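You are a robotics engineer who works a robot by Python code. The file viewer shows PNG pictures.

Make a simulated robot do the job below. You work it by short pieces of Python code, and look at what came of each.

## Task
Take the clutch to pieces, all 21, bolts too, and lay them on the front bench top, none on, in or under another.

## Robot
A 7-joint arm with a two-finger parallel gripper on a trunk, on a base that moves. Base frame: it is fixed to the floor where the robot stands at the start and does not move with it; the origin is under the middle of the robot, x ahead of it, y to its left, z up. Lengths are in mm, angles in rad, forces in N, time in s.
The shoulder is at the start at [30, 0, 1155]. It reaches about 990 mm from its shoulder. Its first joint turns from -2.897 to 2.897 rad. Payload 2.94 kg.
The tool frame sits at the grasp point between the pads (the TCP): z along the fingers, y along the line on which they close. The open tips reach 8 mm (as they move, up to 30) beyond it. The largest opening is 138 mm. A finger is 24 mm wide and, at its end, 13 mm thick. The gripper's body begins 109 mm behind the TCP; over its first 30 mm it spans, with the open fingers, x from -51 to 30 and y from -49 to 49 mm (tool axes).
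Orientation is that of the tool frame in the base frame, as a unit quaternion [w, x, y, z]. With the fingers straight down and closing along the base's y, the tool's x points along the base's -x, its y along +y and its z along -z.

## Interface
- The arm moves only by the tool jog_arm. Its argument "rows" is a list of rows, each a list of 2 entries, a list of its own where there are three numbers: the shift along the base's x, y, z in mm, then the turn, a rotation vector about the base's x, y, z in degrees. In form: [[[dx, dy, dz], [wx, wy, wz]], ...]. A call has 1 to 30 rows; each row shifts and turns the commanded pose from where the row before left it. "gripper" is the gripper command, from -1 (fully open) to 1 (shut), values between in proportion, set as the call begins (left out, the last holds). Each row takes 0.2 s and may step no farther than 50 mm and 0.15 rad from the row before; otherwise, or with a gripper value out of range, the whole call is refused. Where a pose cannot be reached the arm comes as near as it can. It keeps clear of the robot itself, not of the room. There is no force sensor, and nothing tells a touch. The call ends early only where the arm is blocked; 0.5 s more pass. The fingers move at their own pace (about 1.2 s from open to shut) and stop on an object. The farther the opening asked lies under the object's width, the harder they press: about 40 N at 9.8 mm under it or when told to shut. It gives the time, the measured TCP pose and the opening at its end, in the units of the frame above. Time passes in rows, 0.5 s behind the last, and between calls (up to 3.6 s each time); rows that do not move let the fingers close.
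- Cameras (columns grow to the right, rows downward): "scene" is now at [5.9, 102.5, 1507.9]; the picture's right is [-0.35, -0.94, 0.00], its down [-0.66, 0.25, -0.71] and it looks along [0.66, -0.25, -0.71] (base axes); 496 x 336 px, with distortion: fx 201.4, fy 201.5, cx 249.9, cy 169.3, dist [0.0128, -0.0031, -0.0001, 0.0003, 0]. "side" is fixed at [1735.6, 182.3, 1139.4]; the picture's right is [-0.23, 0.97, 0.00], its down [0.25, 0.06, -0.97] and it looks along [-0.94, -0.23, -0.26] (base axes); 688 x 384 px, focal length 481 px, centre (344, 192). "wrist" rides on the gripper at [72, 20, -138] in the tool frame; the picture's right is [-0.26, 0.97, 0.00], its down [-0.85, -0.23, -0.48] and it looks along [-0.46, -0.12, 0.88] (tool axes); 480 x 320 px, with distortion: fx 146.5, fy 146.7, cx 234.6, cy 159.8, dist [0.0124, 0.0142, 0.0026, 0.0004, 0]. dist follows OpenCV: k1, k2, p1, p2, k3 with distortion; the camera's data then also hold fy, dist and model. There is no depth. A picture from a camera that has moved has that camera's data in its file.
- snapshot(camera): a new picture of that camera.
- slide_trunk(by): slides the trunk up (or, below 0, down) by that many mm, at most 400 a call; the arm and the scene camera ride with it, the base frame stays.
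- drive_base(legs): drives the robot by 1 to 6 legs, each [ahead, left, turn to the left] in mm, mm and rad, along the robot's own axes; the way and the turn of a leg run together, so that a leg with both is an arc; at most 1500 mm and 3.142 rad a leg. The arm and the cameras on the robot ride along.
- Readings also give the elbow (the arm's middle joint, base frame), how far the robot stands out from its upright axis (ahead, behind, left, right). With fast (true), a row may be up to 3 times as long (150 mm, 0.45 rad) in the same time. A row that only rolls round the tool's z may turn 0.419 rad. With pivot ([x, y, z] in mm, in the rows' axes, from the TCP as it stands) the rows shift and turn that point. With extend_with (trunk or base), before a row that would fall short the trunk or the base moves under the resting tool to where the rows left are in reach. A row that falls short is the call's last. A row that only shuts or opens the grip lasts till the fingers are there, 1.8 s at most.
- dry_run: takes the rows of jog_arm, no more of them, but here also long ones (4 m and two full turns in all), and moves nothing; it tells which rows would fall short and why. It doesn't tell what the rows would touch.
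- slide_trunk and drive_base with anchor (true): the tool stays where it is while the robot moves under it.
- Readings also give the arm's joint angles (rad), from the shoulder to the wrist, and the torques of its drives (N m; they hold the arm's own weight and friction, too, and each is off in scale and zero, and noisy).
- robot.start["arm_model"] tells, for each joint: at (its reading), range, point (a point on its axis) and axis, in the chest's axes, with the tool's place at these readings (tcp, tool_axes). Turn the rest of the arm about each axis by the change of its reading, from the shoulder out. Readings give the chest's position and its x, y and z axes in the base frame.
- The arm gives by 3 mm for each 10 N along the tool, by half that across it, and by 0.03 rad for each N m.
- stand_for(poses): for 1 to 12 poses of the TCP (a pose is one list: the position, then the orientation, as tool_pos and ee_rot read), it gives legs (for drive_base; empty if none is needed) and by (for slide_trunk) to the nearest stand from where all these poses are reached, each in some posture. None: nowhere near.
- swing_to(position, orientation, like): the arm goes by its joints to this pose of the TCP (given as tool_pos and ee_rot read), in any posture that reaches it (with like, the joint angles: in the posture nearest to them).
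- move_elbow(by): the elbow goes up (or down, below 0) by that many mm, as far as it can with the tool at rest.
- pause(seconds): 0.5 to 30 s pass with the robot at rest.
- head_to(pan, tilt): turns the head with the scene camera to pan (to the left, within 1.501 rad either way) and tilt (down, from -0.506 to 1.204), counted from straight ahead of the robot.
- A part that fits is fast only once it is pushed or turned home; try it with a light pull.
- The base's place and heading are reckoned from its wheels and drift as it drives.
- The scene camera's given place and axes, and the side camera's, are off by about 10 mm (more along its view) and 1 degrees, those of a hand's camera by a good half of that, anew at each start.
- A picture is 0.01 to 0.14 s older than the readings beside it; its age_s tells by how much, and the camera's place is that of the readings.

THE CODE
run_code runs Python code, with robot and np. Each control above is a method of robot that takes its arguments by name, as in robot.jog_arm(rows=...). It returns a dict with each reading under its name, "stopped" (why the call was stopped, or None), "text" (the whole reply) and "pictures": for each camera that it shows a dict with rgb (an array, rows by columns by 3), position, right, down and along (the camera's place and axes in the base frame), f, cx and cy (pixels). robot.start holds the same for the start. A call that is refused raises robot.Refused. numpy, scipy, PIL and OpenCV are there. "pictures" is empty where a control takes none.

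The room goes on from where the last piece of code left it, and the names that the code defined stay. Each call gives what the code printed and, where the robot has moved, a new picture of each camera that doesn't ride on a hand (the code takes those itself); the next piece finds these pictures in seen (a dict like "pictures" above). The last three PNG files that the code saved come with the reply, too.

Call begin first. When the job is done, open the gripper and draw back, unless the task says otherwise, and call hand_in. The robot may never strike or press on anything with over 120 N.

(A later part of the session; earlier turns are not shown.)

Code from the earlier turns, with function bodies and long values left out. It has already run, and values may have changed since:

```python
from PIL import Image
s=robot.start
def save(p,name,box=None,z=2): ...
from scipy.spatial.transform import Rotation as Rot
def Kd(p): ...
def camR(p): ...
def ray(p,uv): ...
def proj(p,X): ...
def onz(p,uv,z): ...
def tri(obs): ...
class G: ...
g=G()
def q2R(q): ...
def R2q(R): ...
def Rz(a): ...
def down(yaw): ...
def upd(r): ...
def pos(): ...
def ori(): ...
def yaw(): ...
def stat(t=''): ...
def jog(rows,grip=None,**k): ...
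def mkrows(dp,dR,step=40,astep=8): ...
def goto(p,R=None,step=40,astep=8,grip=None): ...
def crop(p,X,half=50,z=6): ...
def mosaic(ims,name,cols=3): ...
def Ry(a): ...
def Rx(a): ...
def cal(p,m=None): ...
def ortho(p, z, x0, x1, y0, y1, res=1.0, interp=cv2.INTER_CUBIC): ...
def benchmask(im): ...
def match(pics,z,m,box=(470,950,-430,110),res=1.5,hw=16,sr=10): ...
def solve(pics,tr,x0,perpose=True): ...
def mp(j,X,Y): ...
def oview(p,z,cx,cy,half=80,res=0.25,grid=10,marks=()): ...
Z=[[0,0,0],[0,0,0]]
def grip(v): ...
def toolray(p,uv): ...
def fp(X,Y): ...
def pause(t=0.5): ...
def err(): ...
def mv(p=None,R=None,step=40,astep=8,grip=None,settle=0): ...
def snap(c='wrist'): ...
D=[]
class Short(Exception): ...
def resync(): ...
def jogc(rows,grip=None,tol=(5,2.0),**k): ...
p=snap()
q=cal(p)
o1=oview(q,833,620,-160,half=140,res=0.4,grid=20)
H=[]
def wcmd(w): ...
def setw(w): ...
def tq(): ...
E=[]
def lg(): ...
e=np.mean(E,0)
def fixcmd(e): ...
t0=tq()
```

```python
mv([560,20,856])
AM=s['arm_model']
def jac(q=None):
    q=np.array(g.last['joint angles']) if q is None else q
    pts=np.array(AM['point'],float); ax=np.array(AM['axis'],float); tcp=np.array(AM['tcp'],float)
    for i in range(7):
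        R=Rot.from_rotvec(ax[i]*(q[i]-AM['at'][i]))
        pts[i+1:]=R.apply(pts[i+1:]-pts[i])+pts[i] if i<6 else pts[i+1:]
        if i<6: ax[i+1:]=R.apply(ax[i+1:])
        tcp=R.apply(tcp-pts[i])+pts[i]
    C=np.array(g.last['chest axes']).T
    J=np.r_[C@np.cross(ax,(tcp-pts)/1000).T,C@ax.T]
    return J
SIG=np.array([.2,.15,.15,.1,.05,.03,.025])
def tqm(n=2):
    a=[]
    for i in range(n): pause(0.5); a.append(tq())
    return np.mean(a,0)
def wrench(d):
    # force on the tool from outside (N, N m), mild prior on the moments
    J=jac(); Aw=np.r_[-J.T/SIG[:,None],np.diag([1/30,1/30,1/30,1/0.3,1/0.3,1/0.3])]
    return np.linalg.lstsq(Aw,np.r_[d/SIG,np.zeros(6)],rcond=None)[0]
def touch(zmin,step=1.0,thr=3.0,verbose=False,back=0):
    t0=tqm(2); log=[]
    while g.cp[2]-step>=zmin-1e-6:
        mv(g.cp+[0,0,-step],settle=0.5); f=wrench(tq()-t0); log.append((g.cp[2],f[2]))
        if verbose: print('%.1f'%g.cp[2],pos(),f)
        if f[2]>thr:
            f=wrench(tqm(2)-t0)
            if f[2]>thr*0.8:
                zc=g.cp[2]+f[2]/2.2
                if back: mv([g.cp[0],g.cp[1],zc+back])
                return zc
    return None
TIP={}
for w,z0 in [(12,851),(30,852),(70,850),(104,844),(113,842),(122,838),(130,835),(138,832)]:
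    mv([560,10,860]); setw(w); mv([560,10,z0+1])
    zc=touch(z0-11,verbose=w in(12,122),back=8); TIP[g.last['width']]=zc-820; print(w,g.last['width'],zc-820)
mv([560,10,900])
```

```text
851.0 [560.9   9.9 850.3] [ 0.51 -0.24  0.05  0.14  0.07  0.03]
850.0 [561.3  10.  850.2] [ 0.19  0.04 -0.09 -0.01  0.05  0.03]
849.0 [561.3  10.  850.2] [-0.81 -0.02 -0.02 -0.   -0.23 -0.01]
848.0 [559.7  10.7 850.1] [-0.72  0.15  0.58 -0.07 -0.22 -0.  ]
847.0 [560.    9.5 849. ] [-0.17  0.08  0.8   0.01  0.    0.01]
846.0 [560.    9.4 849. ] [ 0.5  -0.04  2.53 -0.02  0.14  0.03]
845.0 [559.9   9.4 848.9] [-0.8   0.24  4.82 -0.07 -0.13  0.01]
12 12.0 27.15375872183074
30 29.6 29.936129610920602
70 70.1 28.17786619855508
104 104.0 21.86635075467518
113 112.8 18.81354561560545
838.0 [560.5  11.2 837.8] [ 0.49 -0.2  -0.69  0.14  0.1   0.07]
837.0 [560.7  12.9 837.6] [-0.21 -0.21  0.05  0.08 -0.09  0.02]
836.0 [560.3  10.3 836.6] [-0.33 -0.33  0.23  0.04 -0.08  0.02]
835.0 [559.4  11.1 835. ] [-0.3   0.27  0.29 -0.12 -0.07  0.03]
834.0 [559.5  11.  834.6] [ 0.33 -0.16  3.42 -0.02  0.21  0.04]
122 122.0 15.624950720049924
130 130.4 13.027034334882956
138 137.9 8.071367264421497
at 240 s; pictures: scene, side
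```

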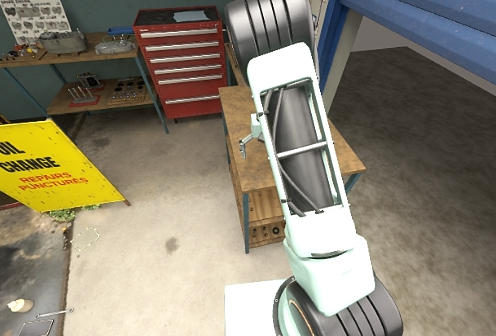

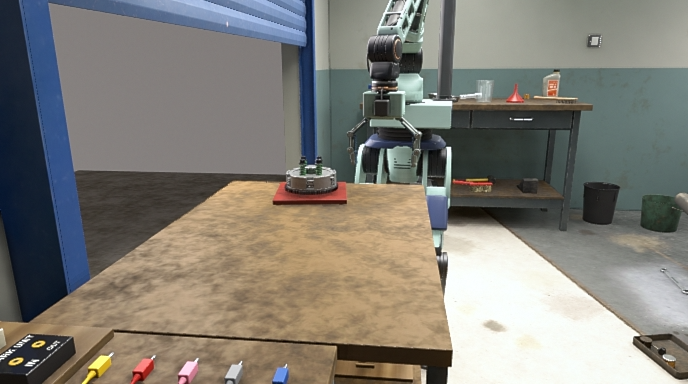

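```python
def tip(w): return 30-63.4+np.sqrt(63.4**2-(w/2-21)**2)
U=np.array([np.cos(np.radians(7)),np.sin(np.radians(7)),0]); V=np.array([U[1],-U[0],0])
setw(100)
end=np.array([659,-156,0])-99.5*U; st=end-66*U
mv([520,10,930],down(7)); mv([st[0],st[1],930]); mv([st[0],st[1],823.5+tip(100)],step=20,settle=0.5)
p=snap(); t0=tqm()
for k in range(11):
    jogc([[U*2,[0,0,0]]]*3,tol=(10,4)); f=wrench(tq()-t0); print(k,err()[0],f)
    if np.linalg.norm(f[:3])>50: break
jogc([[-U*10,[0,0,0]]]*2,tol=(10,4)); mv(g.cp+[0,0,130])
mv([690,-156,990],down(0),settle=0.5); p=snap()
oview(cal(p),833,659,-156,half=140,res=0.4,grid=20,marks=[(732.8,-59.9,2),(758.8,-229.4,2),(585,-250.6,2)]).save('o.png')
```

```text
0 [-0.09 -0.46 -0.28] [-0.89  0.65  0.52 -0.15 -0.38  0.01]
1 [-0.04 -0.69  0.82] [ 0.81 -0.55 -1.95  0.17  0.06  0.01]
2 [-3.   -0.32  0.62] [-3.52  0.23 -0.73 -0.2  -0.13  0.16]
3 [-6.85 -1.16  0.32] [-11.31  -0.66  -0.53  -0.12  -0.05   0.62]
t: 250.2
tool_pos: [513.1, -174.5, 848.3]
ee_rot: [-0.01, -0.077, 0.997, 0.007]
width: 100.4
joint angles: [0.093, 0.845, -0.347, 1.689, 0.41, 0.709, -0.81]
joint torques: [-3.33, -21.93, 1.22, -13.45, 3.11, -3.78, 1.13]
elbow: [317.6, -41.1, 1368.5]
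joints allow a turn about the tool's z of: [4.189, -3.316]
trunk travel left (down, up): [-375.0, 79.0]
robot x, y, heading: [-3.6, 1.3, 0.0]
stands out: [573.0, 283.0, 283.0, 283.0]
chest position: [-1.2, -0.9, 1155.5]
chest axes: [[1.0, -0.0002, 0.0021], [0.0002, 1.0, 0.0002], [-0.0021, -0.0002, 1.0]]
head pan, tilt: [-0.098, 0.901]
Traceback (most recent call last):
  File "code17", line 9, in <module>
    jogc([[U*2,[0,0,0]]]*3,tol=(10,4)); f=wrench(tq()-t0); print(k,err()[0],f)
    ~~~~^^^^^^^^^^^^^^^^^^^^^^^^^^^^^^
  File "code13", line 13, in jogc
    print(r['text']); raise Short(f'off by {e}')
                      ^^^^^^^^^^^^^^^^^^^^^^^^^^
Short: off by (array([-11.41,  -1.99,   1.82]), array([0.73, 1.19, 1.83]))
at 250 s; pictures: scene, side
```

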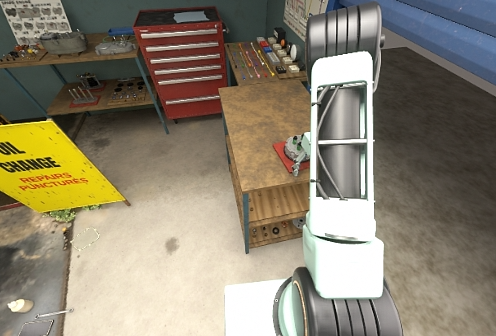

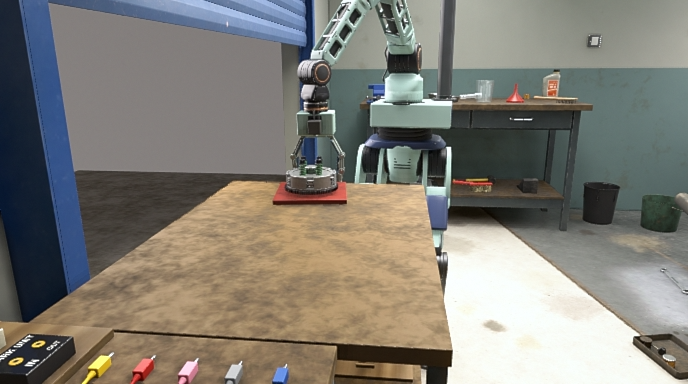

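```python
for k in range(18):
    jogc([[U*2,[0,0,0]]]*2,tol=(32,8)); f=wrench(tq()-t0); print(k,pos(),err(),f)
    if np.linalg.norm(f[:3])>45 or (pos()-end)@U>-5: break
p=snap(); save(p,'w.png')
```

```text
0 [ 513.2 -173.9  848.2] (array([-15.28,  -1.87,   1.72]), array([0.94, 1.55, 2.64])) [-24.69  -2.95   2.8    0.25   0.34   1.47]
1 [ 515.1 -174.2  848.2] (array([-17.35,  -2.66,   1.72]), array([0.92, 1.78, 3.21])) [-27.24  -4.02   2.56   0.25   0.28   1.65]
2 [ 521.8 -171.   846.2] (array([-14.62,   0.05,  -0.28]), array([0.93, 1.66, 2.87])) [-24.98   0.27   1.15   0.34   0.07   1.47]
3 [ 523.7 -171.3  846.7] (array([-16.69,  -0.74,   0.22]), array([0.92, 1.78, 3.1 ])) [-26.62  -1.79  -0.51   0.4    0.44   1.62]
4 [ 525.5 -169.6  846.9] (array([-18.86,   0.48,   0.42]), array([1.15, 1.91, 3.33])) [-29.78  -0.     2.77   0.5    0.43   1.69]
5 [ 529.6 -170.5  846.7] (array([-18.73,  -0.91,   0.22]), array([1.25, 2.14, 3.33])) [-31.1    2.27   2.63   0.39   0.32   1.66]
6 [ 539.1 -168.7  846.7] (array([-13.2 ,   0.4 ,   0.22]), array([1.17, 1.56, 2.18])) [-21.33   3.58   0.6    0.1    0.49   1.  ]
7 [ 539.2 -168.6  846.7] (array([-17.07,   0.01,   0.22]), array([1.15, 1.79, 2.18])) [-26.78   2.19   1.83   0.5    0.43   1.13]
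8 [ 548.2 -168.3  847.1] (array([-12.04,  -0.17,   0.62]), array([0.94, 1.55, 1.49])) [-19.23   1.61   1.26   0.26   0.64   0.6 ]
9 [ 549.8 -166.9  845.7] (array([-14.41,   0.74,  -0.78]), array([1.04, 1.79, 1.6 ])) [-26.66   1.14   1.36   0.38   0.28   0.81]
10 [ 549.9 -166.9  845.7] (array([-18.28,   0.25,  -0.78]), array([1.03, 2.01, 1.49])) [-31.66   1.08   1.72   0.52   0.62   0.81]
11 [ 554.1 -169.4  846.6] (array([-18.05,  -2.74,   0.12]), array([1.25, 2.14, 1.15])) [-28.26  -0.89   1.07   0.47   0.98   0.59]
12 [ 559.3 -169.7  847. ] (array([-16.82,  -3.52,   0.52]), array([1.04, 1.79, 1.03])) [-31.3   -1.85   3.95   0.55   0.27   0.66]
at 259 s; pictures: scene, side, w.png
```

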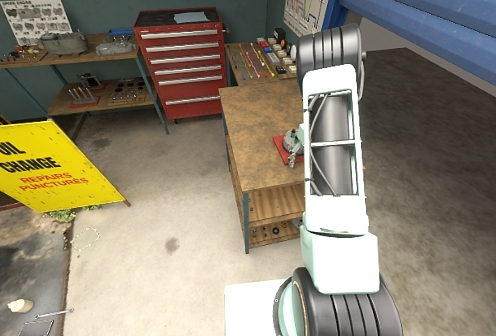

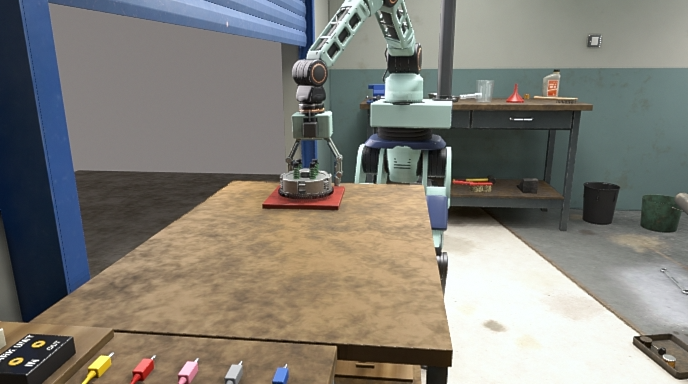

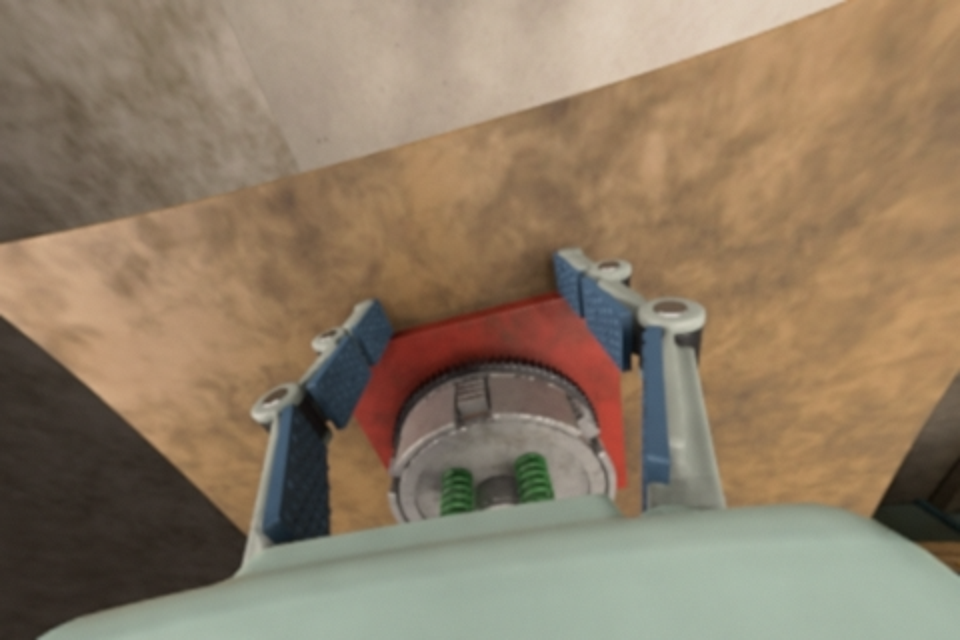

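```python
jogc([[-U*8,[0,0,0]]]*5,tol=(10,4)); mv(g.cp+[0,0,140])
mv([690,-156,990],down(0),settle=0.5); p=snap(); print(err())
oview(cal(p),833,659,-156,half=140,res=0.4,grid=20,marks=[(732.8,-59.9,2),(758.8,-229.4,2),(585,-250.6,2)]).save('o.png')
```

```text
(array([-0.9, -1.4,  0.3]), array([-0.  , -0.11,  0.11]))
at 263 s; pictures: scene, side, o.png
```

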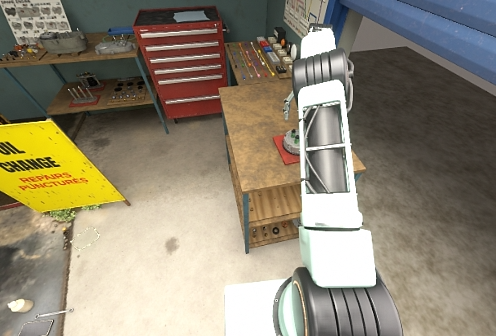

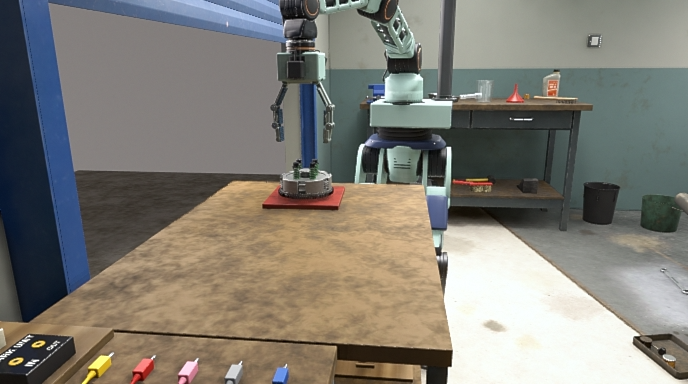

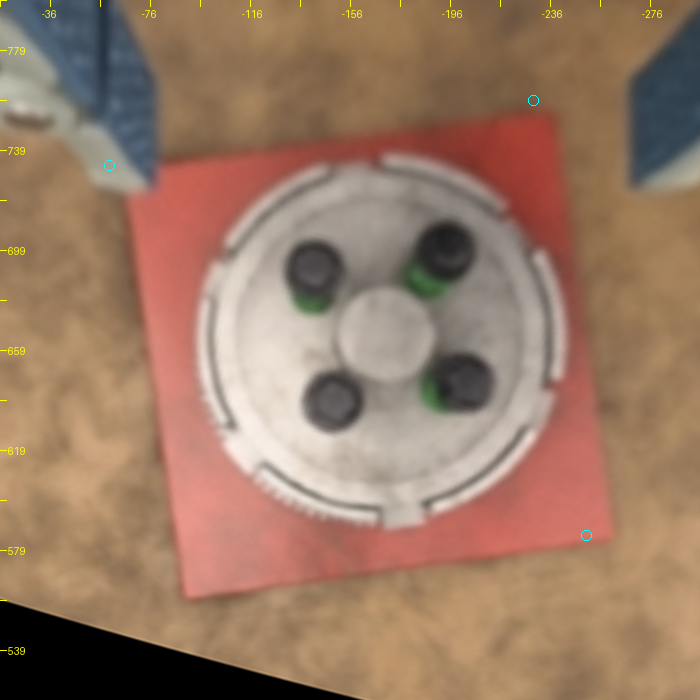

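```python
mv([600,-100,1100],down(0)); mv([430,0,1130],down(0),settle=0.5); p=snap()
oview(cal(p),820,800,-150,half=500,res=1.25,grid=50).save('o.png')
r=upd(robot.drive_base(legs=[[0,450,0],[0,0,-1.4486],[0,725,0]])); print(r['text'])
resync(); upd(robot.head_to(pan=0,tilt=1.0))
p=snap(); oview(cal(p),820,800,0,half=600,res=1.5,grid=50).save('o2.png')
```

```text
t: 280.6
tool_pos: [778.2, 97.4, 1132.0]
ee_rot: [0.001, 0.669, 0.743, -0.001]
width: 99.9
joint angles: [-0.447, 0.093, -0.478, 1.892, 0.047, 1.166, -0.051]
joint torques: [0.02, -9.67, -1.2, -7.83, -0.07, -0.01, 0.01]
elbow: [757.7, 431.6, 1510.4]
trunk travel left (down, up): [-375.0, 79.0]
robot x, y, heading: [733.0, 525.5, -1.475]
stands out: [481.0, 283.0, 283.0, 283.0]
chest position: [736.2, 525.6, 1154.3]
chest axes: [[0.1024, -0.9947, 0.0], [0.9947, 0.1024, -0.0003], [0.0003, 0.0, 1.0]]
head pan, tilt: [-0.098, 0.901]
at 282 s; pictures: scene, side, o.png, o2.png
```

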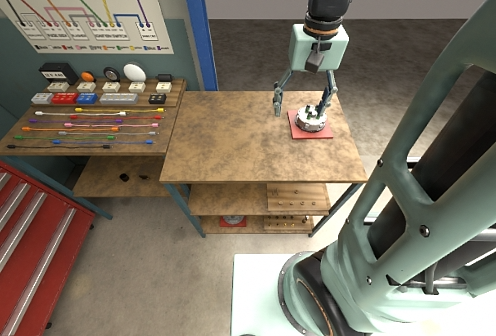

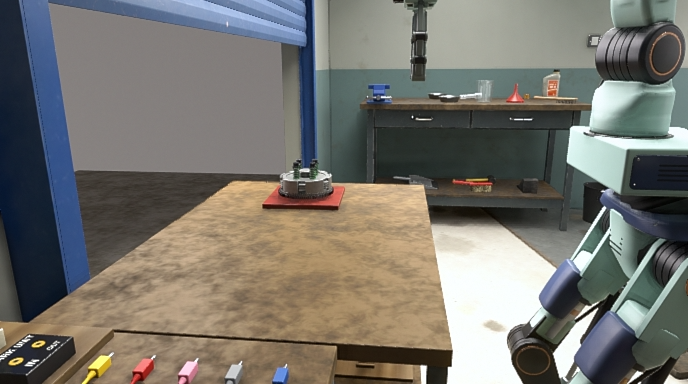

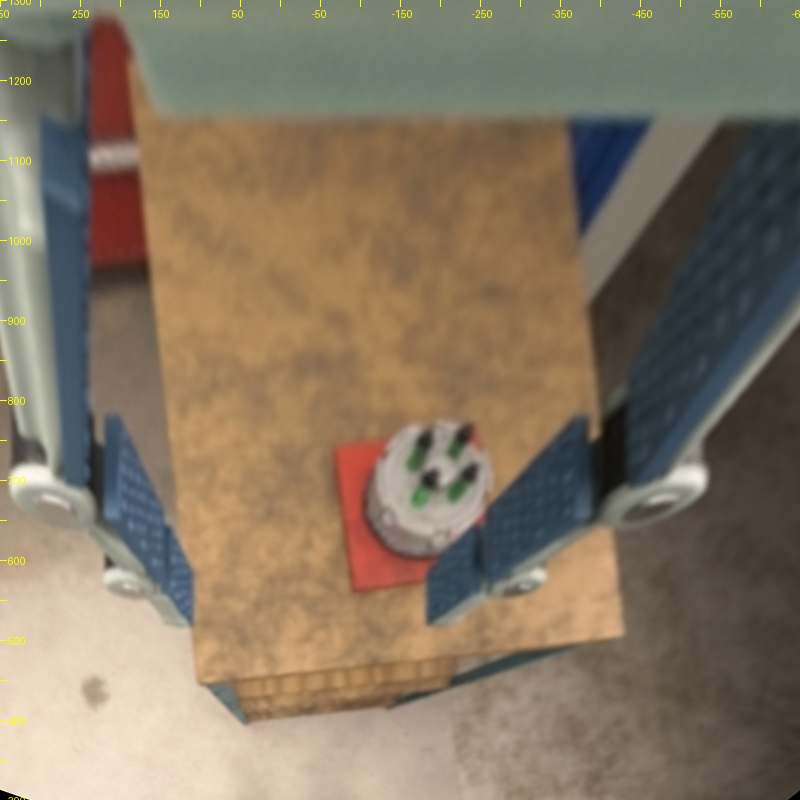

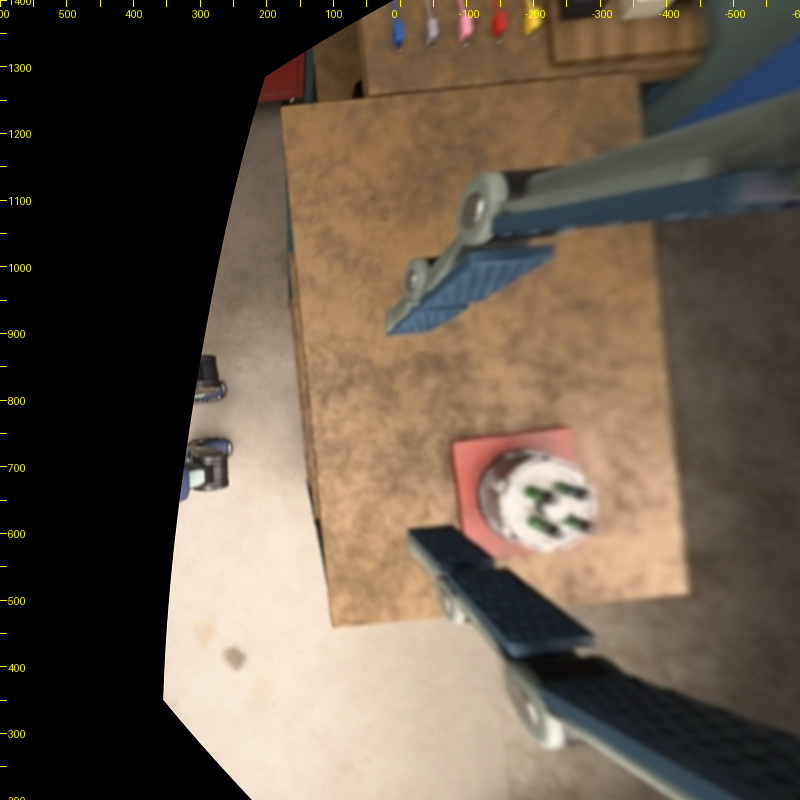

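```python
r=upd(robot.drive_base(legs=[[72,25,0]])); print(r['text']); pause(1); resync()
Y0=-84.4
def dry(p,R=None):
    R=g.cR if R is None else R
    return robot.dry_run(rows=[[list(map(float,a)),list(map(float,b))] for a,b in mkrows(np.array(p,float)-g.cp,R*g.cR.inv())])['text']
print(dry([658,-170,990],down(Y0)))
mv([700,-50,1050],down(Y0),grip=-1)
E=[];A2=[]
for P,yw in [([658,-170,990],Y0),([658,-170,955],Y0),([658,-170,955],Y0+60),([658,-170,955],Y0+120),([658,-170,955],Y0-60),([658,-170,955],Y0-120),([664,-235,955],Y0)]:
    mv(P,down(yw),settle=0.5); lg(); A2.append(snap()); print(E[-1],g.last['joint angles'],g.last['chest position'])
fixcmd(np.mean(E,0))
mosaic([oview(cal(A2[j]),914.3,658,-170,half=60,res=0.25) for j in (1,2,3,4,5,6)],'m.png',3)
```

```text
t: 283.0
tool_pos: [809.3, 28.2, 1132.4]
ee_rot: [0.001, 0.669, 0.743, -0.001]
width: 99.9
joint angles: [-0.447, 0.093, -0.478, 1.892, 0.047, 1.166, -0.051]
joint torques: [0.02, -9.49, -0.98, -7.76, 0.05, 0.04, 0.0]
elbow: [788.6, 362.4, 1511.4]
trunk travel left (down, up): [-375.0, 79.0]
robot x, y, heading: [767.3, 455.2, -1.468]
stands out: [481.0, 283.0, 283.0, 283.0]
chest position: [769.0, 455.6, 1154.4]
chest axes: [[0.1008, -0.9949, -0.0002], [0.9949, 0.1008, 0.0], [0.0001, -0.0002, 1.0]]
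head pan, tilt: [0.0, 0.998]
every row is in reach
[ 0.8  -0.1  -0.1   0.08 -0.08 -0.17] [0.04, 0.822, -0.433, 1.244, 0.344, 1.147, -0.485] [769.2, 455.4, 1154.4]
[ 0.8  -0.2   1.8   0.08 -0.08 -0.17] [0.045, 0.862, -0.415, 1.274, 0.354, 1.077, -0.492] [769.2, 455.3, 1154.4]
[ 0.7   0.1  -1.    0.14  0.09 -0.2 ] [0.169, 0.831, -0.199, 1.279, 0.168, 1.047, -1.431] [769.2, 455.4, 1154.3]
[ 0.6   1.1   0.3  -0.04  0.11 -0.22] [0.298, 0.82, 0.023, 1.283, -0.023, 1.037, -2.36] [769.2, 455.4, 1154.4]
TEXT ['out of reach, approached as far as the arm can: row 10 (row 10: joint 7 at its end (1 is at the shoulder); short by 2.0 mm and 0.087 rad)']
t: 295.8
tool_pos: [655.5, -169.2, 954.7]
ee_rot: [0.003, 0.815, -0.58, 0.0]
width: 138.0
joint angles: [0.911, 1.597, 1.805, 1.29, -1.667, 1.784, -3.007]
joint torques: [-0.18, -20.16, 8.82, 0.44, 0.03, -0.01, 0.02]
elbow: [533.0, 154.5, 1154.1]
out of reach, approached as far as the arm can: row 10 (row 10: joint 7 at its end (1 is at the shoulder); short by 2.0 mm and 0.087 rad)
joints allow a turn about the tool's z of: [5.934, 0.0]
trunk travel left (down, up): [-375.0, 79.0]
robot x, y, heading: [767.5, 454.8, -1.468]
stands out: [708.0, 283.0, 283.0, 331.0]
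chest position: [768.5, 456.1, 1155.6]
chest axes: [[0.1008, -0.9949, 0.0], [0.9949, 0.1008, -0.0001], [0.0001, 0.0, 1.0]]
head pan, tilt: [0.0, 0.998]
Traceback (most recent call last):
  File "code21", line 11, in <module>
    mv(P,down(yw),settle=0.5); lg(); A2.append(snap()); print(E[-1],g.last['joint angles'],g.last['chest position'])
    ~~^^^^^^^^^^^^^^^^^^^^^^^
  File "code11", line 14, in mv
    r=jogc(rows[i:i+30],grip)
  File "code13", line 13, in jogc
    print(r['text']); raise Short(f'off by {e}')
                      ^^^^^^^^^^^^^^^^^^^^^^^^^^
Short: off by (array([-2.5,  0.8, -0.3]), array([  -0.38,   -0.12, -106.48]))
at 296 s; pictures: scene, side
```

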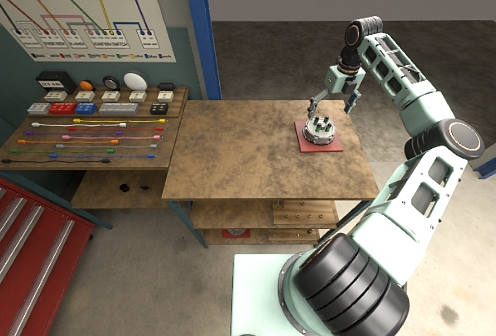

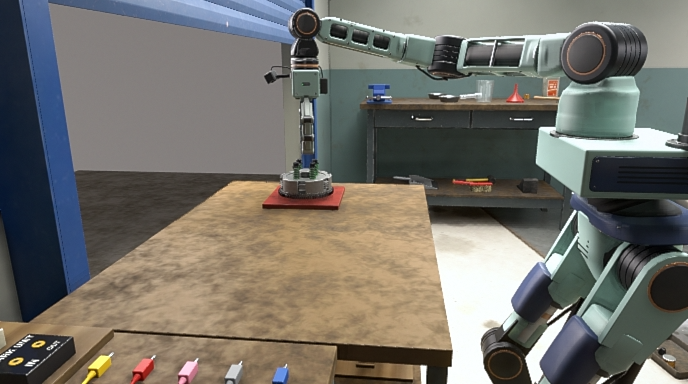

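```python
resync(); g.yw=yaw(); print(g.yw)
def go(p=None,yw=None,step=40,astep=8,grip=None,settle=0,tol=(5,2.0)):
    # tool straight down, yaw unwrapped
    p=g.cp.copy() if p is None else np.array(p,float); yw=g.yw if yw is None else yw
    dp=p-g.cp; dy=yw-g.yw
    n=int(max(1,np.ceil(np.linalg.norm(dp)/step),np.ceil(abs(dy)/astep)))
    Rs=[g.cR]; res=(g.cR*down(g.yw).inv()).as_rotvec()
    assert np.linalg.norm(res)<0.12,res
    if np.linalg.norm(res)>0.01: n=max(n,2)+1
    for k in range(1,n+1): Rs.append(Rot.from_rotvec(res*(1-k/n))*down(g.yw+dy*k/n))
    rows=[[dp/n,np.degrees((Rs[k+1]*Rs[k].inv()).as_rotvec())] for k in range(n)]
    g.yw=yw
    for i in range(0,n,30): r=jogc(rows[i:i+30],grip,tol=tol)
    if settle: pause(settle)
    return r
go([658,-170,975],Y0); print(g.last['joint angles'],g.last['elbow'])
upd(robot.move_elbow(by=200)); print(g.last['joint angles'],g.last['elbow'],err())
E=[]
for P,yw in [([658,-170,955],Y0-60),([658,-170,955],Y0-120),([664,-235,955],Y0)]:
    go(P,yw,settle=0.5); lg(); A2.append(snap()); print(E[-1],g.last['joint angles'],g.last['chest position'])
mosaic([oview(cal(A2[j]),914.3,658,-170,half=60,res=0.25) for j in (1,2,3,4,5,6)],'m.png',3)
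```

```text
109.12391017714971
[0.918, 1.47, 1.693, 1.276, -1.511, 1.716, 0.374] [532.2, 157.0, 1193.8]
[0.436, 0.805, 0.253, 1.278, -0.208, 1.08, -0.161] [685.4, 156.4, 1382.0] (array([ 1. ,  1.3, -0.3]), array([-0.16, -0.01,  0.24]))
[ 1.5   0.7  -1.2   0.07  0.14  0.04] [0.291, 0.822, 0.01, 1.285, -0.01, 1.037, 0.771] [768.6, 455.9, 1154.8]
[ 0.9   0.4  -0.5   0.09 -0.14  0.16] [0.152, 0.833, -0.229, 1.286, 0.197, 1.047, 1.686] [768.6, 455.9, 1154.8]
[ 0.8   1.4  -0.8  -0.18  0.32 -0.09] [0.335, 1.028, 0.178, 0.897, -0.168, 1.225, -0.182] [768.6, 455.8, 1154.8]
at 312 s; pictures: scene, side, m.png
```

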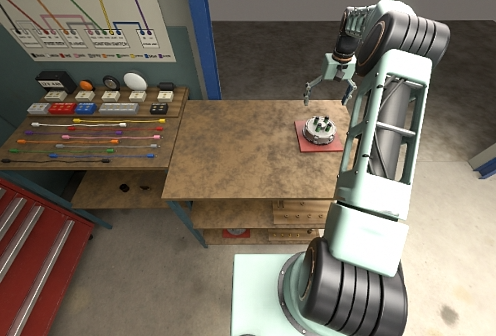

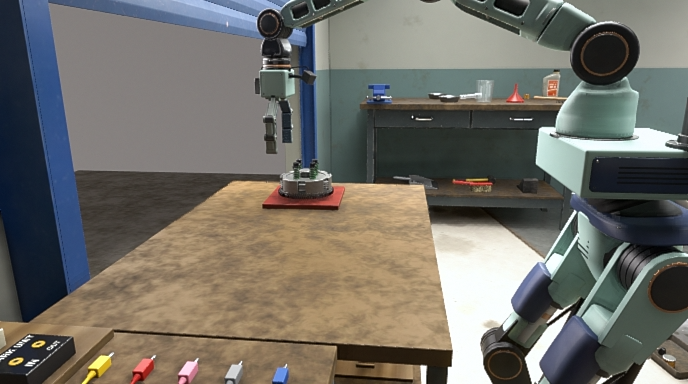

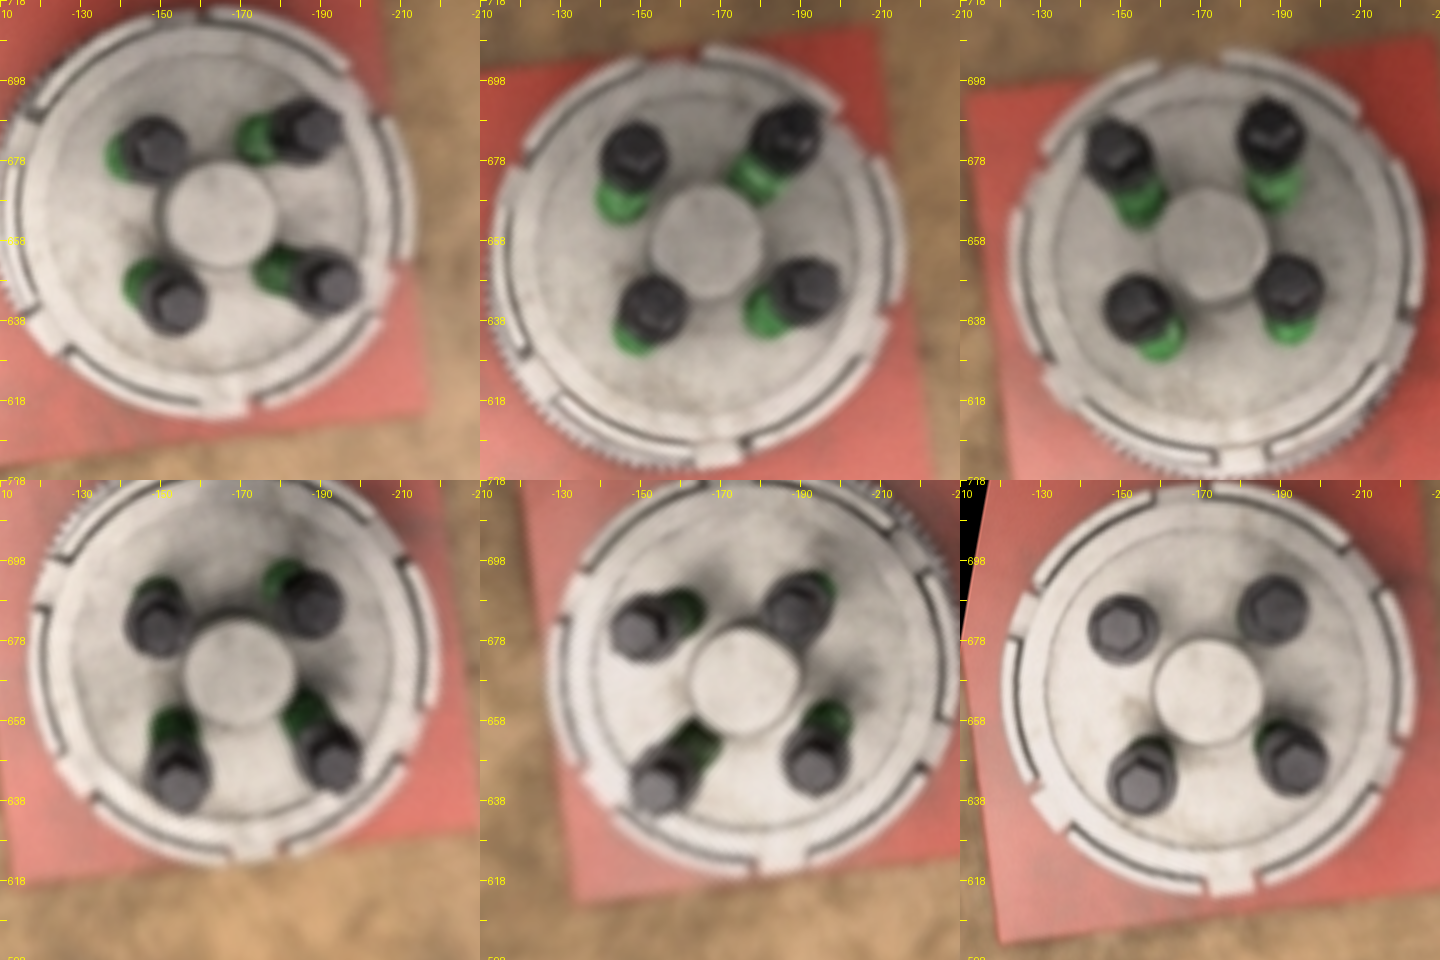

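```python
fixcmd(np.mean(E,0))
CC=np.array([663.6,-171.8])
def camover(xy,z,yw,**k):
    off=down(yw).apply([64.2,18.1,0]); return go([xy[0]-off[0],xy[1]-off[1],z],yw,**k)
BOLT=[CC+27.9*np.array([np.cos(a),np.sin(a)]) for a in np.radians(52.4+np.arange(4)*90)]
print(BOLT)
camover(CC+[0,8],955,Y0); camover(CC+[0,8],880,Y0,step=20,settle=0.5); p=snap(); print(err())
oview(cal(p),914.3,*CC,half=40,res=0.08,grid=5,marks=BOLT).save('o.png'); save(p,'w.png')
go(g.cp+[0,0,80])
```

```text
[array([ 680.62, -149.7 ]), array([ 641.5 , -154.78]), array([ 646.58, -193.9 ]), array([ 685.7 , -188.82])]
(array([-0.35,  0.06, -0.8 ]), array([-0.24, -0.09, -0.17]))
at 316 s; pictures: scene, side, o.png, w.png
```

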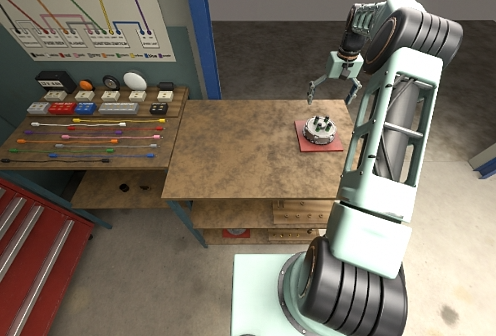

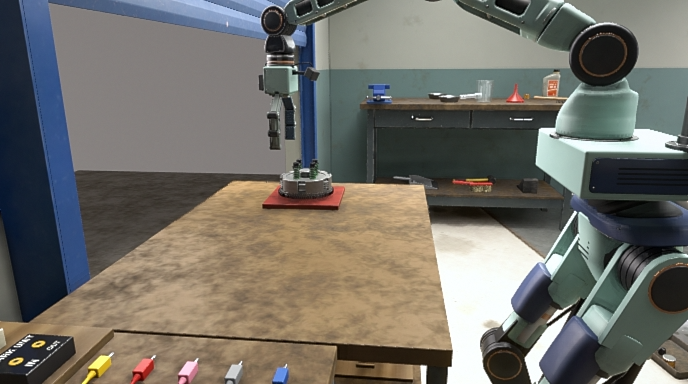

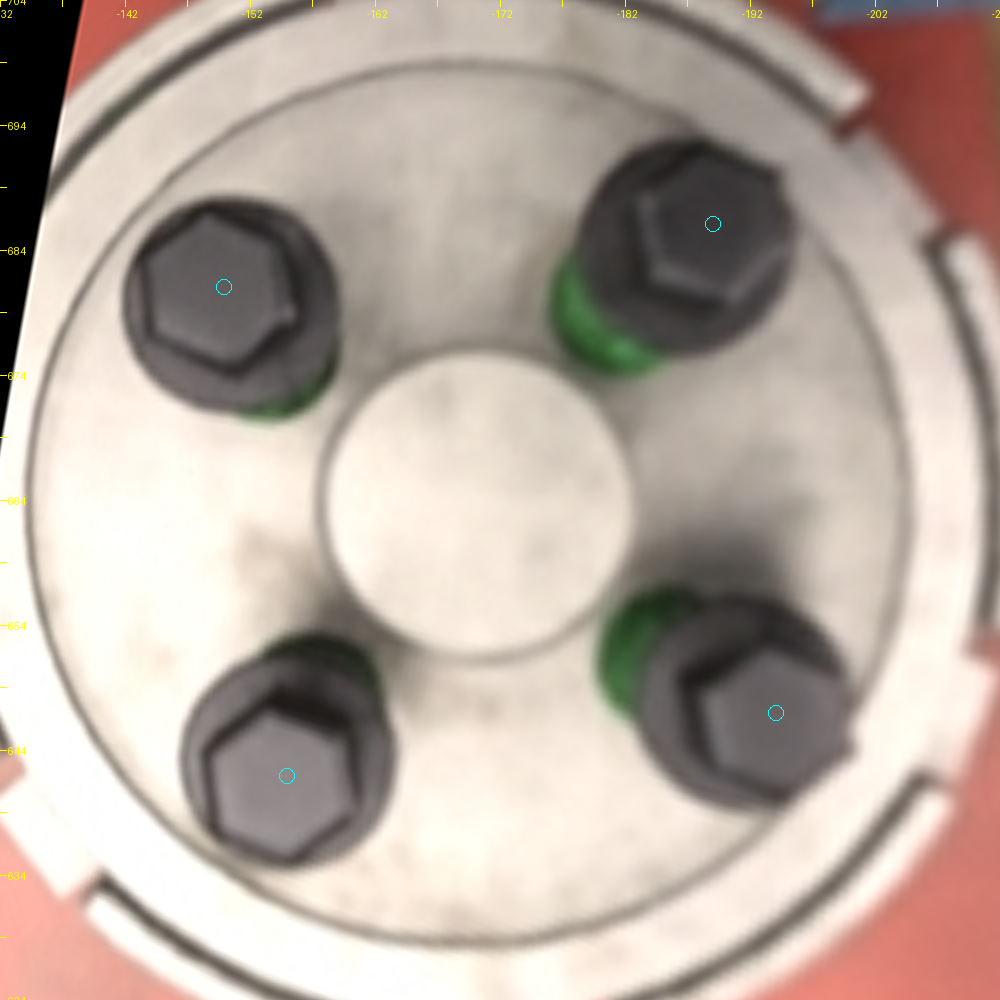

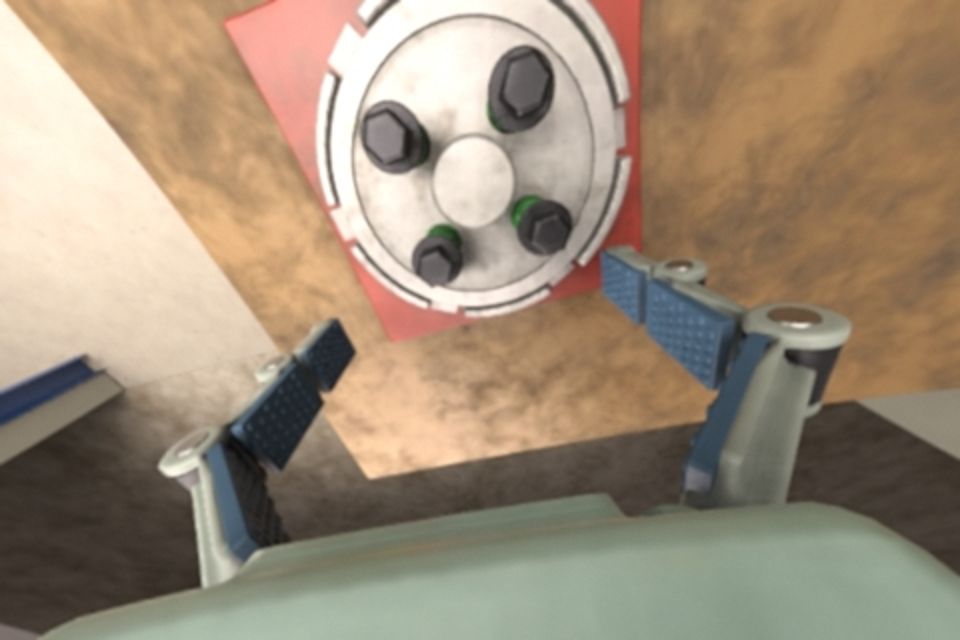

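```python
BOLT=[b+[0.2,0.3] for b in BOLT]
go([*BOLT[0],960],-173,grip=1); go([*BOLT[0],945],-233); setw(0)
zc=touch(934,back=8); print('top',zc-tip(0))
setw(22); go([*BOLT[0],936.5],step=5,settle=0.5); t0=tqm(); p1=snap()
setw(0); pause(0.5); print(g.last['width'],err(),wrench(tqm()-t0)); p2=snap()
for k in range(4):
    go(None,g.yw+15,astep=5,tol=(5,8)); print(g.yw,g.last['width'],err(),wrench(tq()-t0),tq()[6]-t0[6])
p3=snap()
mosaic([crop(p,[*BOLT[0],912],45,6)[0] for p in map(cal,(p1,p2,p3))],'m.png')
```

```text
top 917.4815476362238
12.2 (array([0.68, 0.6 , 1.  ]), array([ 0.15, -0.2 ,  0.18])) [ 1.35  1.08  2.91 -0.06  0.04  0.01]
-218 12.2 (array([0.48, 0.9 , 1.  ]), array([ 0.11, -0.04, -0.17])) [ 1.77 -0.2   2.46  0.25  0.1  -0.04] -0.03
-203 12.2 (array([0.58, 1.1 , 1.  ]), array([-0.02, -0.11,  0.16])) [-0.27 -2.02  2.37  0.57 -0.06 -0.09] -0.08
-188 12.2 (array([0.18, 2.1 , 1.1 ]), array([0.12, 0.11, 0.2 ])) [-0.83  0.11  2.06  0.02 -0.1  -0.08] -0.060000000000000005
-173 12.2 (array([0.18, 2.  , 1.2 ]), array([0.11, 0.12, 0.22])) [-0.72  3.9   2.88 -0.69 -0.17 -0.06] -0.04
at 336 s; pictures: scene, side, m.png
```

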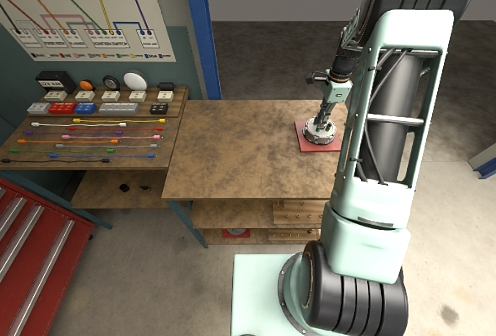

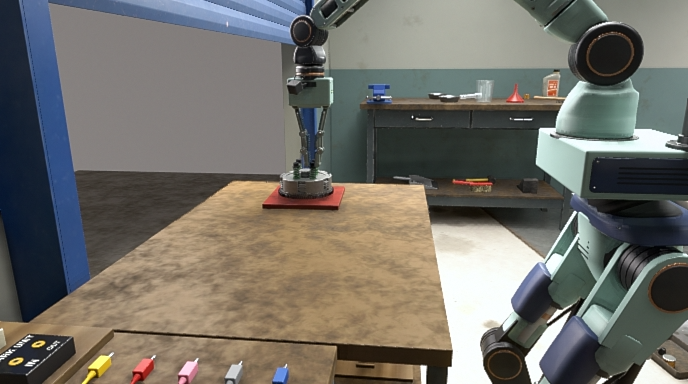

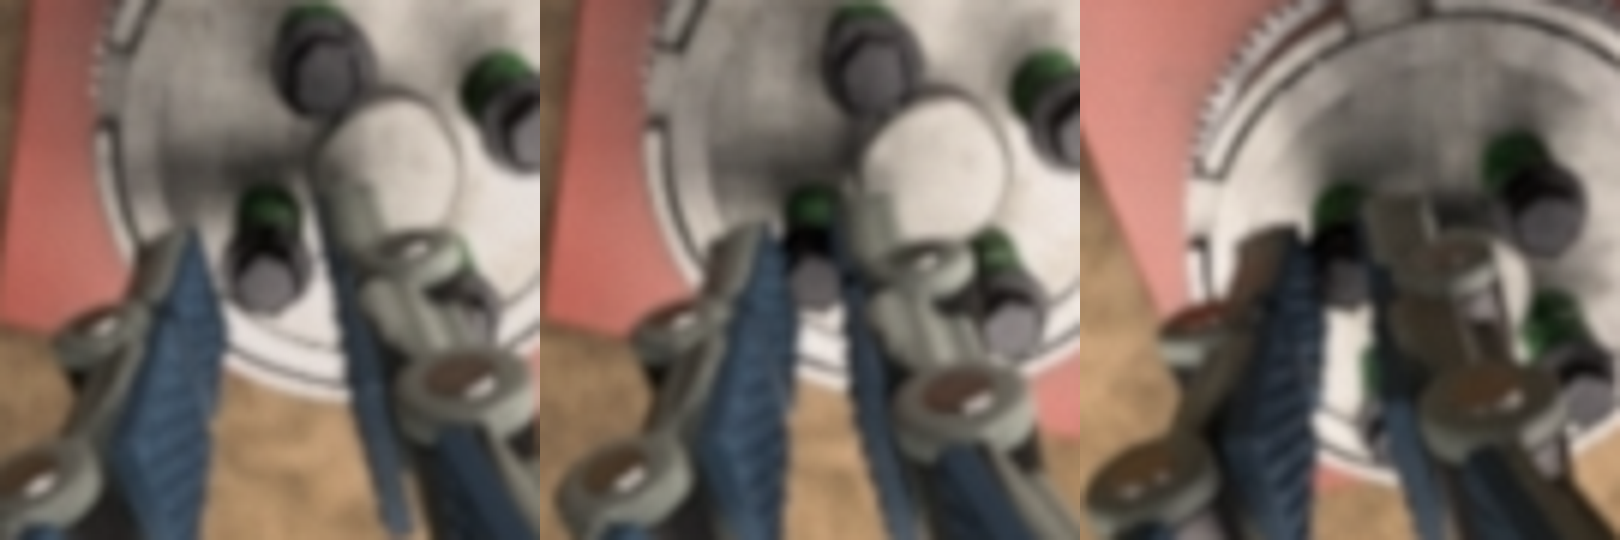

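```python
go(g.cp+[0,0,1.5],None,tol=(5,8))
for k in range(4):
    go(g.cp+[0,0,0.2],g.yw+60,astep=8,tol=(5,8)); pause(); print(g.yw,g.last['width'],err(),wrench(tq()-t0),g.last['joint angles'])
f0=tqm(); z0=pos()[2]
go(g.cp+[0,0,3],tol=(6,8)); print('pull',wrench(tqm()-f0),pos()[2]-z0,g.last['width'])
go(g.cp+[0,0,-3],tol=(6,8))
S=snap('side'); save(S,'s.png',(270,130,350,210),10)
```

```text
-113 12.2 (array([ 0.18,  1.8 , -0.3 ]), array([ 0.1 ,  0.06, -0.  ])) [-3.73 -0.29 -0.95  0.26 -0.78  0.03] [0.349, 0.784, 0.148, 1.417, -0.131, 0.951, 0.333]
-53 12.2 (array([-0.72,  3.1 , -0.8 ]), array([-0.15, -0.05,  0.02])) [-5.1   0.29 -1.62  0.04 -0.96 -0.  ] [0.496, 0.81, 0.374, 1.417, -0.325, 0.974, -0.592]
7 12.2 (array([-0.32,  2.7 , -0.9 ]), array([-0.11, -0.01, -0.  ])) [-6.75 -0.18 -1.95 -0.05 -1.23 -0.01] [0.635, 0.866, 0.609, 1.417, -0.534, 1.023, -1.504]
67 12.2 (array([ 0.28,  1.  , -1.7 ]), array([-0., -0., -0.])) [-7.96 -2.28 -3.11  0.5  -1.46 -0.01] [0.738, 0.937, 0.803, 1.415, -0.712, 1.091, -2.449]
pull [-0.8  -0.54 -6.64  0.1  -0.11 -0.03] 1.6000000000000227 12.2
at 349 s; pictures: scene, side, s.png
```

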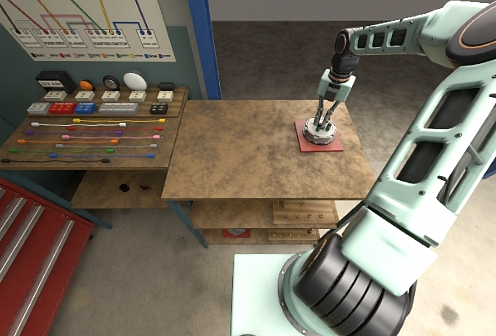

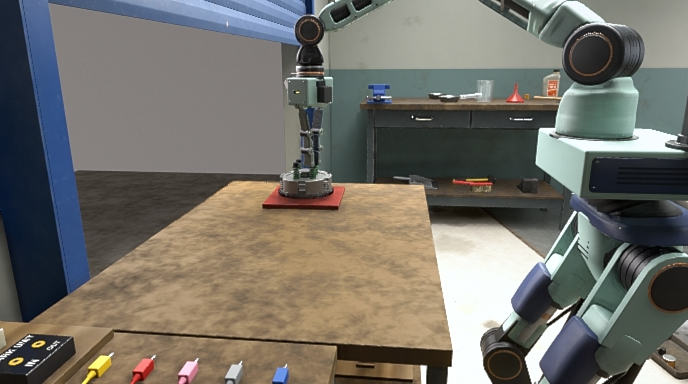

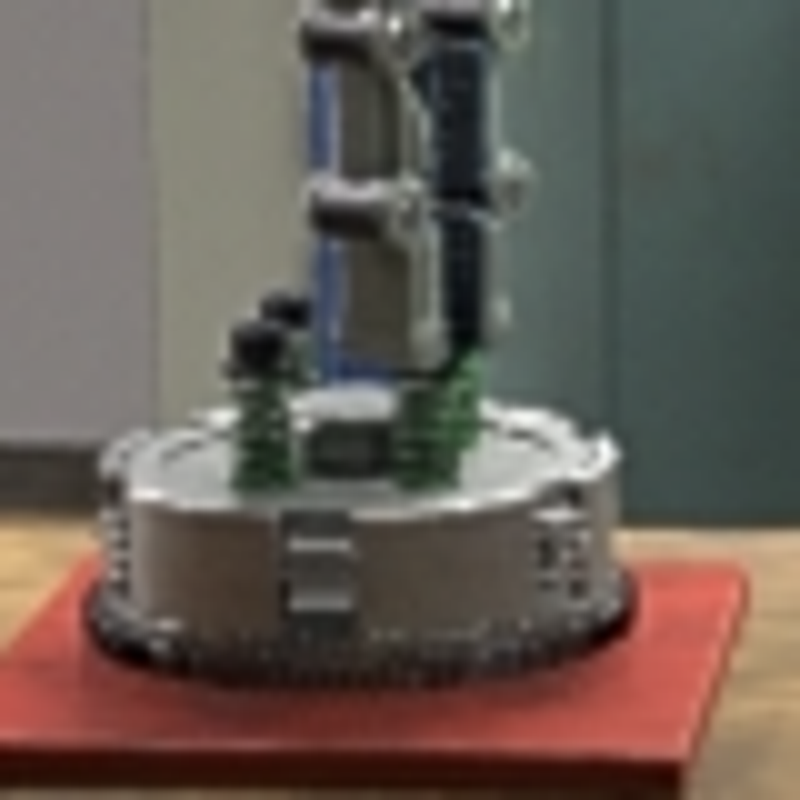

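```python
def roll(yw,astep=20):
    # pure roll about the tool's z
    dy=yw-g.yw; n=int(np.ceil(abs(dy)/astep))
    if n==0: return
    g.yw=yw; return jogc([[[0,0,0],[0,0,dy/n]]]*n,tol=(5,4))
def pull(d=3):
    f0=tqm(); z0=pos()[2]; go(g.cp+[0,0,d],tol=(6,8)); f=wrench(tqm()-f0)[2]
    return f
TOP={i:917.0 for i in range(4)}; NS={0:1,1:0,2:0,3:0}
def release_up():
    setw(22); go([g.cp[0],g.cp[1],962],step=15)
def stroke(i,rise=0.9):
    # from above the bolt, any yaw
    roll(-233); go([*BOLT[i],g.cp[2]]); setw(0)
    go([*BOLT[i],TOP[i]+tip(0)+4],step=10); zc=touch(TOP[i]+tip(0)-5,back=4); TOP[i]=zc-tip(0)
    setw(22); go([*BOLT[i],TOP[i]-7+tip(12)],step=5); setw(0); w0=g.last['width']
    assert 10<w0<14.5,w0
    go(g.cp+[0,0,rise],67,astep=8,tol=(5,8)); NS[i]+=1
    f=pull(); print('bolt',i,'n',NS[i],'top %.1f'%TOP[i],'w',w0,g.last['width'],'pull %.1f'%f,err()[0],g.last['elbow'])
    if f<-2.5: go(g.cp+[0,0,-3],tol=(6,8)); return False
    return True
release_up()
for i in (2,1,3,0):
    if stroke(i): print('free',i); break
    release_up()
```

```text
bolt 2 n 1 top 917.8 w 11.9 11.9 pull -6.2 [ 0.52  1.9  -3.33] [616.5, 142.3, 1316.3]
t: 402.8
tool_pos: [641.9, -152.9, 938.8]
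ee_rot: [0.002, -0.55, 0.835, -0.002]
width: 12.0
joint angles: [0.806, 0.979, 0.843, 1.358, -0.749, 1.134, -2.505]
joint torques: [-0.05, -22.55, 6.24, -7.04, 0.08, 0.37, 0.05]
elbow: [588.4, 173.3, 1339.6]
joints allow a turn about the tool's z of: [6.283, -0.698]
trunk travel left (down, up): [-375.0, 79.0]
robot x, y, heading: [767.5, 454.7, -1.468]
stands out: [669.0, 283.0, 283.0, 283.0]
chest position: [768.9, 455.9, 1153.8]
chest axes: [[0.1009, -0.9949, -0.0006], [0.9949, 0.1009, 0.0001], [-0.0001, -0.0006, 1.0]]
head pan, tilt: [0.0, 0.998]
Traceback (most recent call last):
  File "code26", line 20, in stroke
    f=pull(); print('bolt',i,'n',NS[i],'top %.1f'%TOP[i],'w',w0,g.last['width'],'pull %.1f'%f,err()[0],g.last['elbow'])
  File "code26", line 8, in pull
    f0=tqm(); z0=pos()[2]; go(g.cp+[0,0,d],tol=(6,8)); f=wrench(tqm()-f0)[2]
                           ~~^^^^^^^^^^^^^^^^^^^^^^^^
  File "code22", line 14, in go
    for i in range(0,n,30): r=jogc(rows[i:i+30],grip,tol=tol)
                              ~~~~^^^^^^^^^^^^^^^^^^^^^^^^^^^
  File "code13", line 13, in jogc
    print(r['text']); raise Short(f'off by {e}')
                      ^^^^^^^^^^^^^^^^^^^^^^^^^^
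Short: off by (array([ 0.2 ,  1.58, -5.92]), array([-0.06, -0.32, -0.26]))
at 403 s; pictures: scene, side
```

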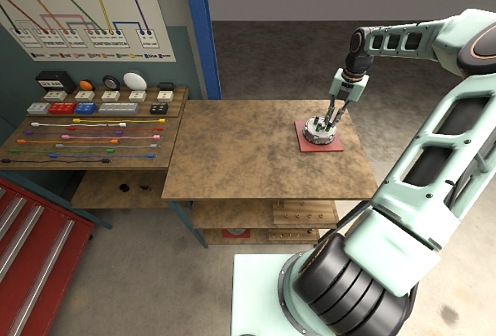

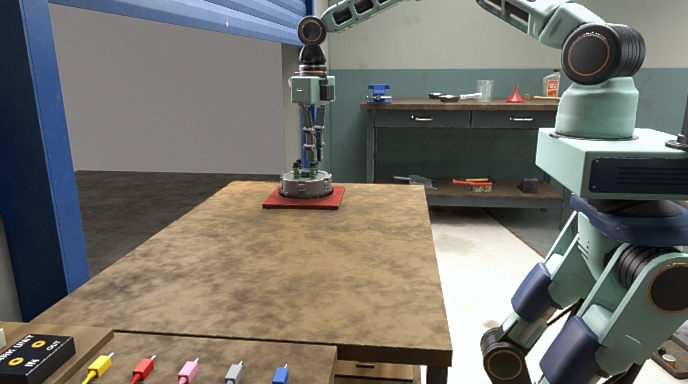

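```python
go(g.cp+[0,0,-3],tol=(8,8)); print(TOP,NS,err())
def pull(d=3):
    f0=tqm(); go(g.cp+[0,0,d],tol=(9,8)); return wrench(tqm()-f0)[2]
release_up()
for i in (3,0,2):
    if stroke(i): print('free',i); break
    release_up()
```

```text
{0: 917.0, 1: np.float64(919.6163983979326), 2: np.float64(917.8326874091927), 3: 917.0} {0: 1, 1: 1, 2: 1, 3: 0} (array([ 0.2 ,  1.58, -3.02]), array([ 0.06, -0.1 , -0.41]))
bolt 3 n 1 top 920.0 w 11.7 11.7 pull -5.1 [ 0.6   1.12 -7.3 ] [617.8, 142.1, 1319.7]
t: 430.8
tool_pos: [685.9, -186.1, 936.8]
ee_rot: [0.0, -0.548, 0.836, -0.001]
width: 22.1
joint angles: [0.672, 1.042, 0.833, 1.22, -0.757, 1.189, -2.456]
joint torques: [-0.41, -20.11, 5.42, -6.03, 0.01, 0.08, -0.04]
elbow: [617.0, 141.5, 1317.5]
joints allow a turn about the tool's z of: [6.283, -0.698]
trunk travel left (down, up): [-375.0, 79.0]
robot x, y, heading: [767.5, 454.8, -1.468]
stands out: [707.0, 283.0, 283.0, 283.0]
chest position: [768.1, 456.9, 1154.6]
chest axes: [[0.1008, -0.9949, 0.0], [0.9949, 0.1008, 0.0], [0.0, 0.0, 1.0]]
head pan, tilt: [0.0, 0.998]
Traceback (most recent call last):
  File "code27", line 8, in <module>
    release_up()
    ~~~~~~~~~~^^
  File "code26", line 12, in release_up
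    setw(22); go([g.cp[0],g.cp[1],962],step=15)
    ~~~~^^^^
  File "code15", line 4, in setw
    def setw(w): return jogc([Z],grip=wcmd(w))
                        ~~~~^^^^^^^^^^^^^^^^^^
  File "code13", line 13, in jogc
    print(r['text']); raise Short(f'off by {e}')
                      ^^^^^^^^^^^^^^^^^^^^^^^^^^
Short: off by (array([-0.  ,  2.42, -5.3 ]), array([-0.1 , -0.06, -0.51]))
at 431 s; pictures: scene, side
```

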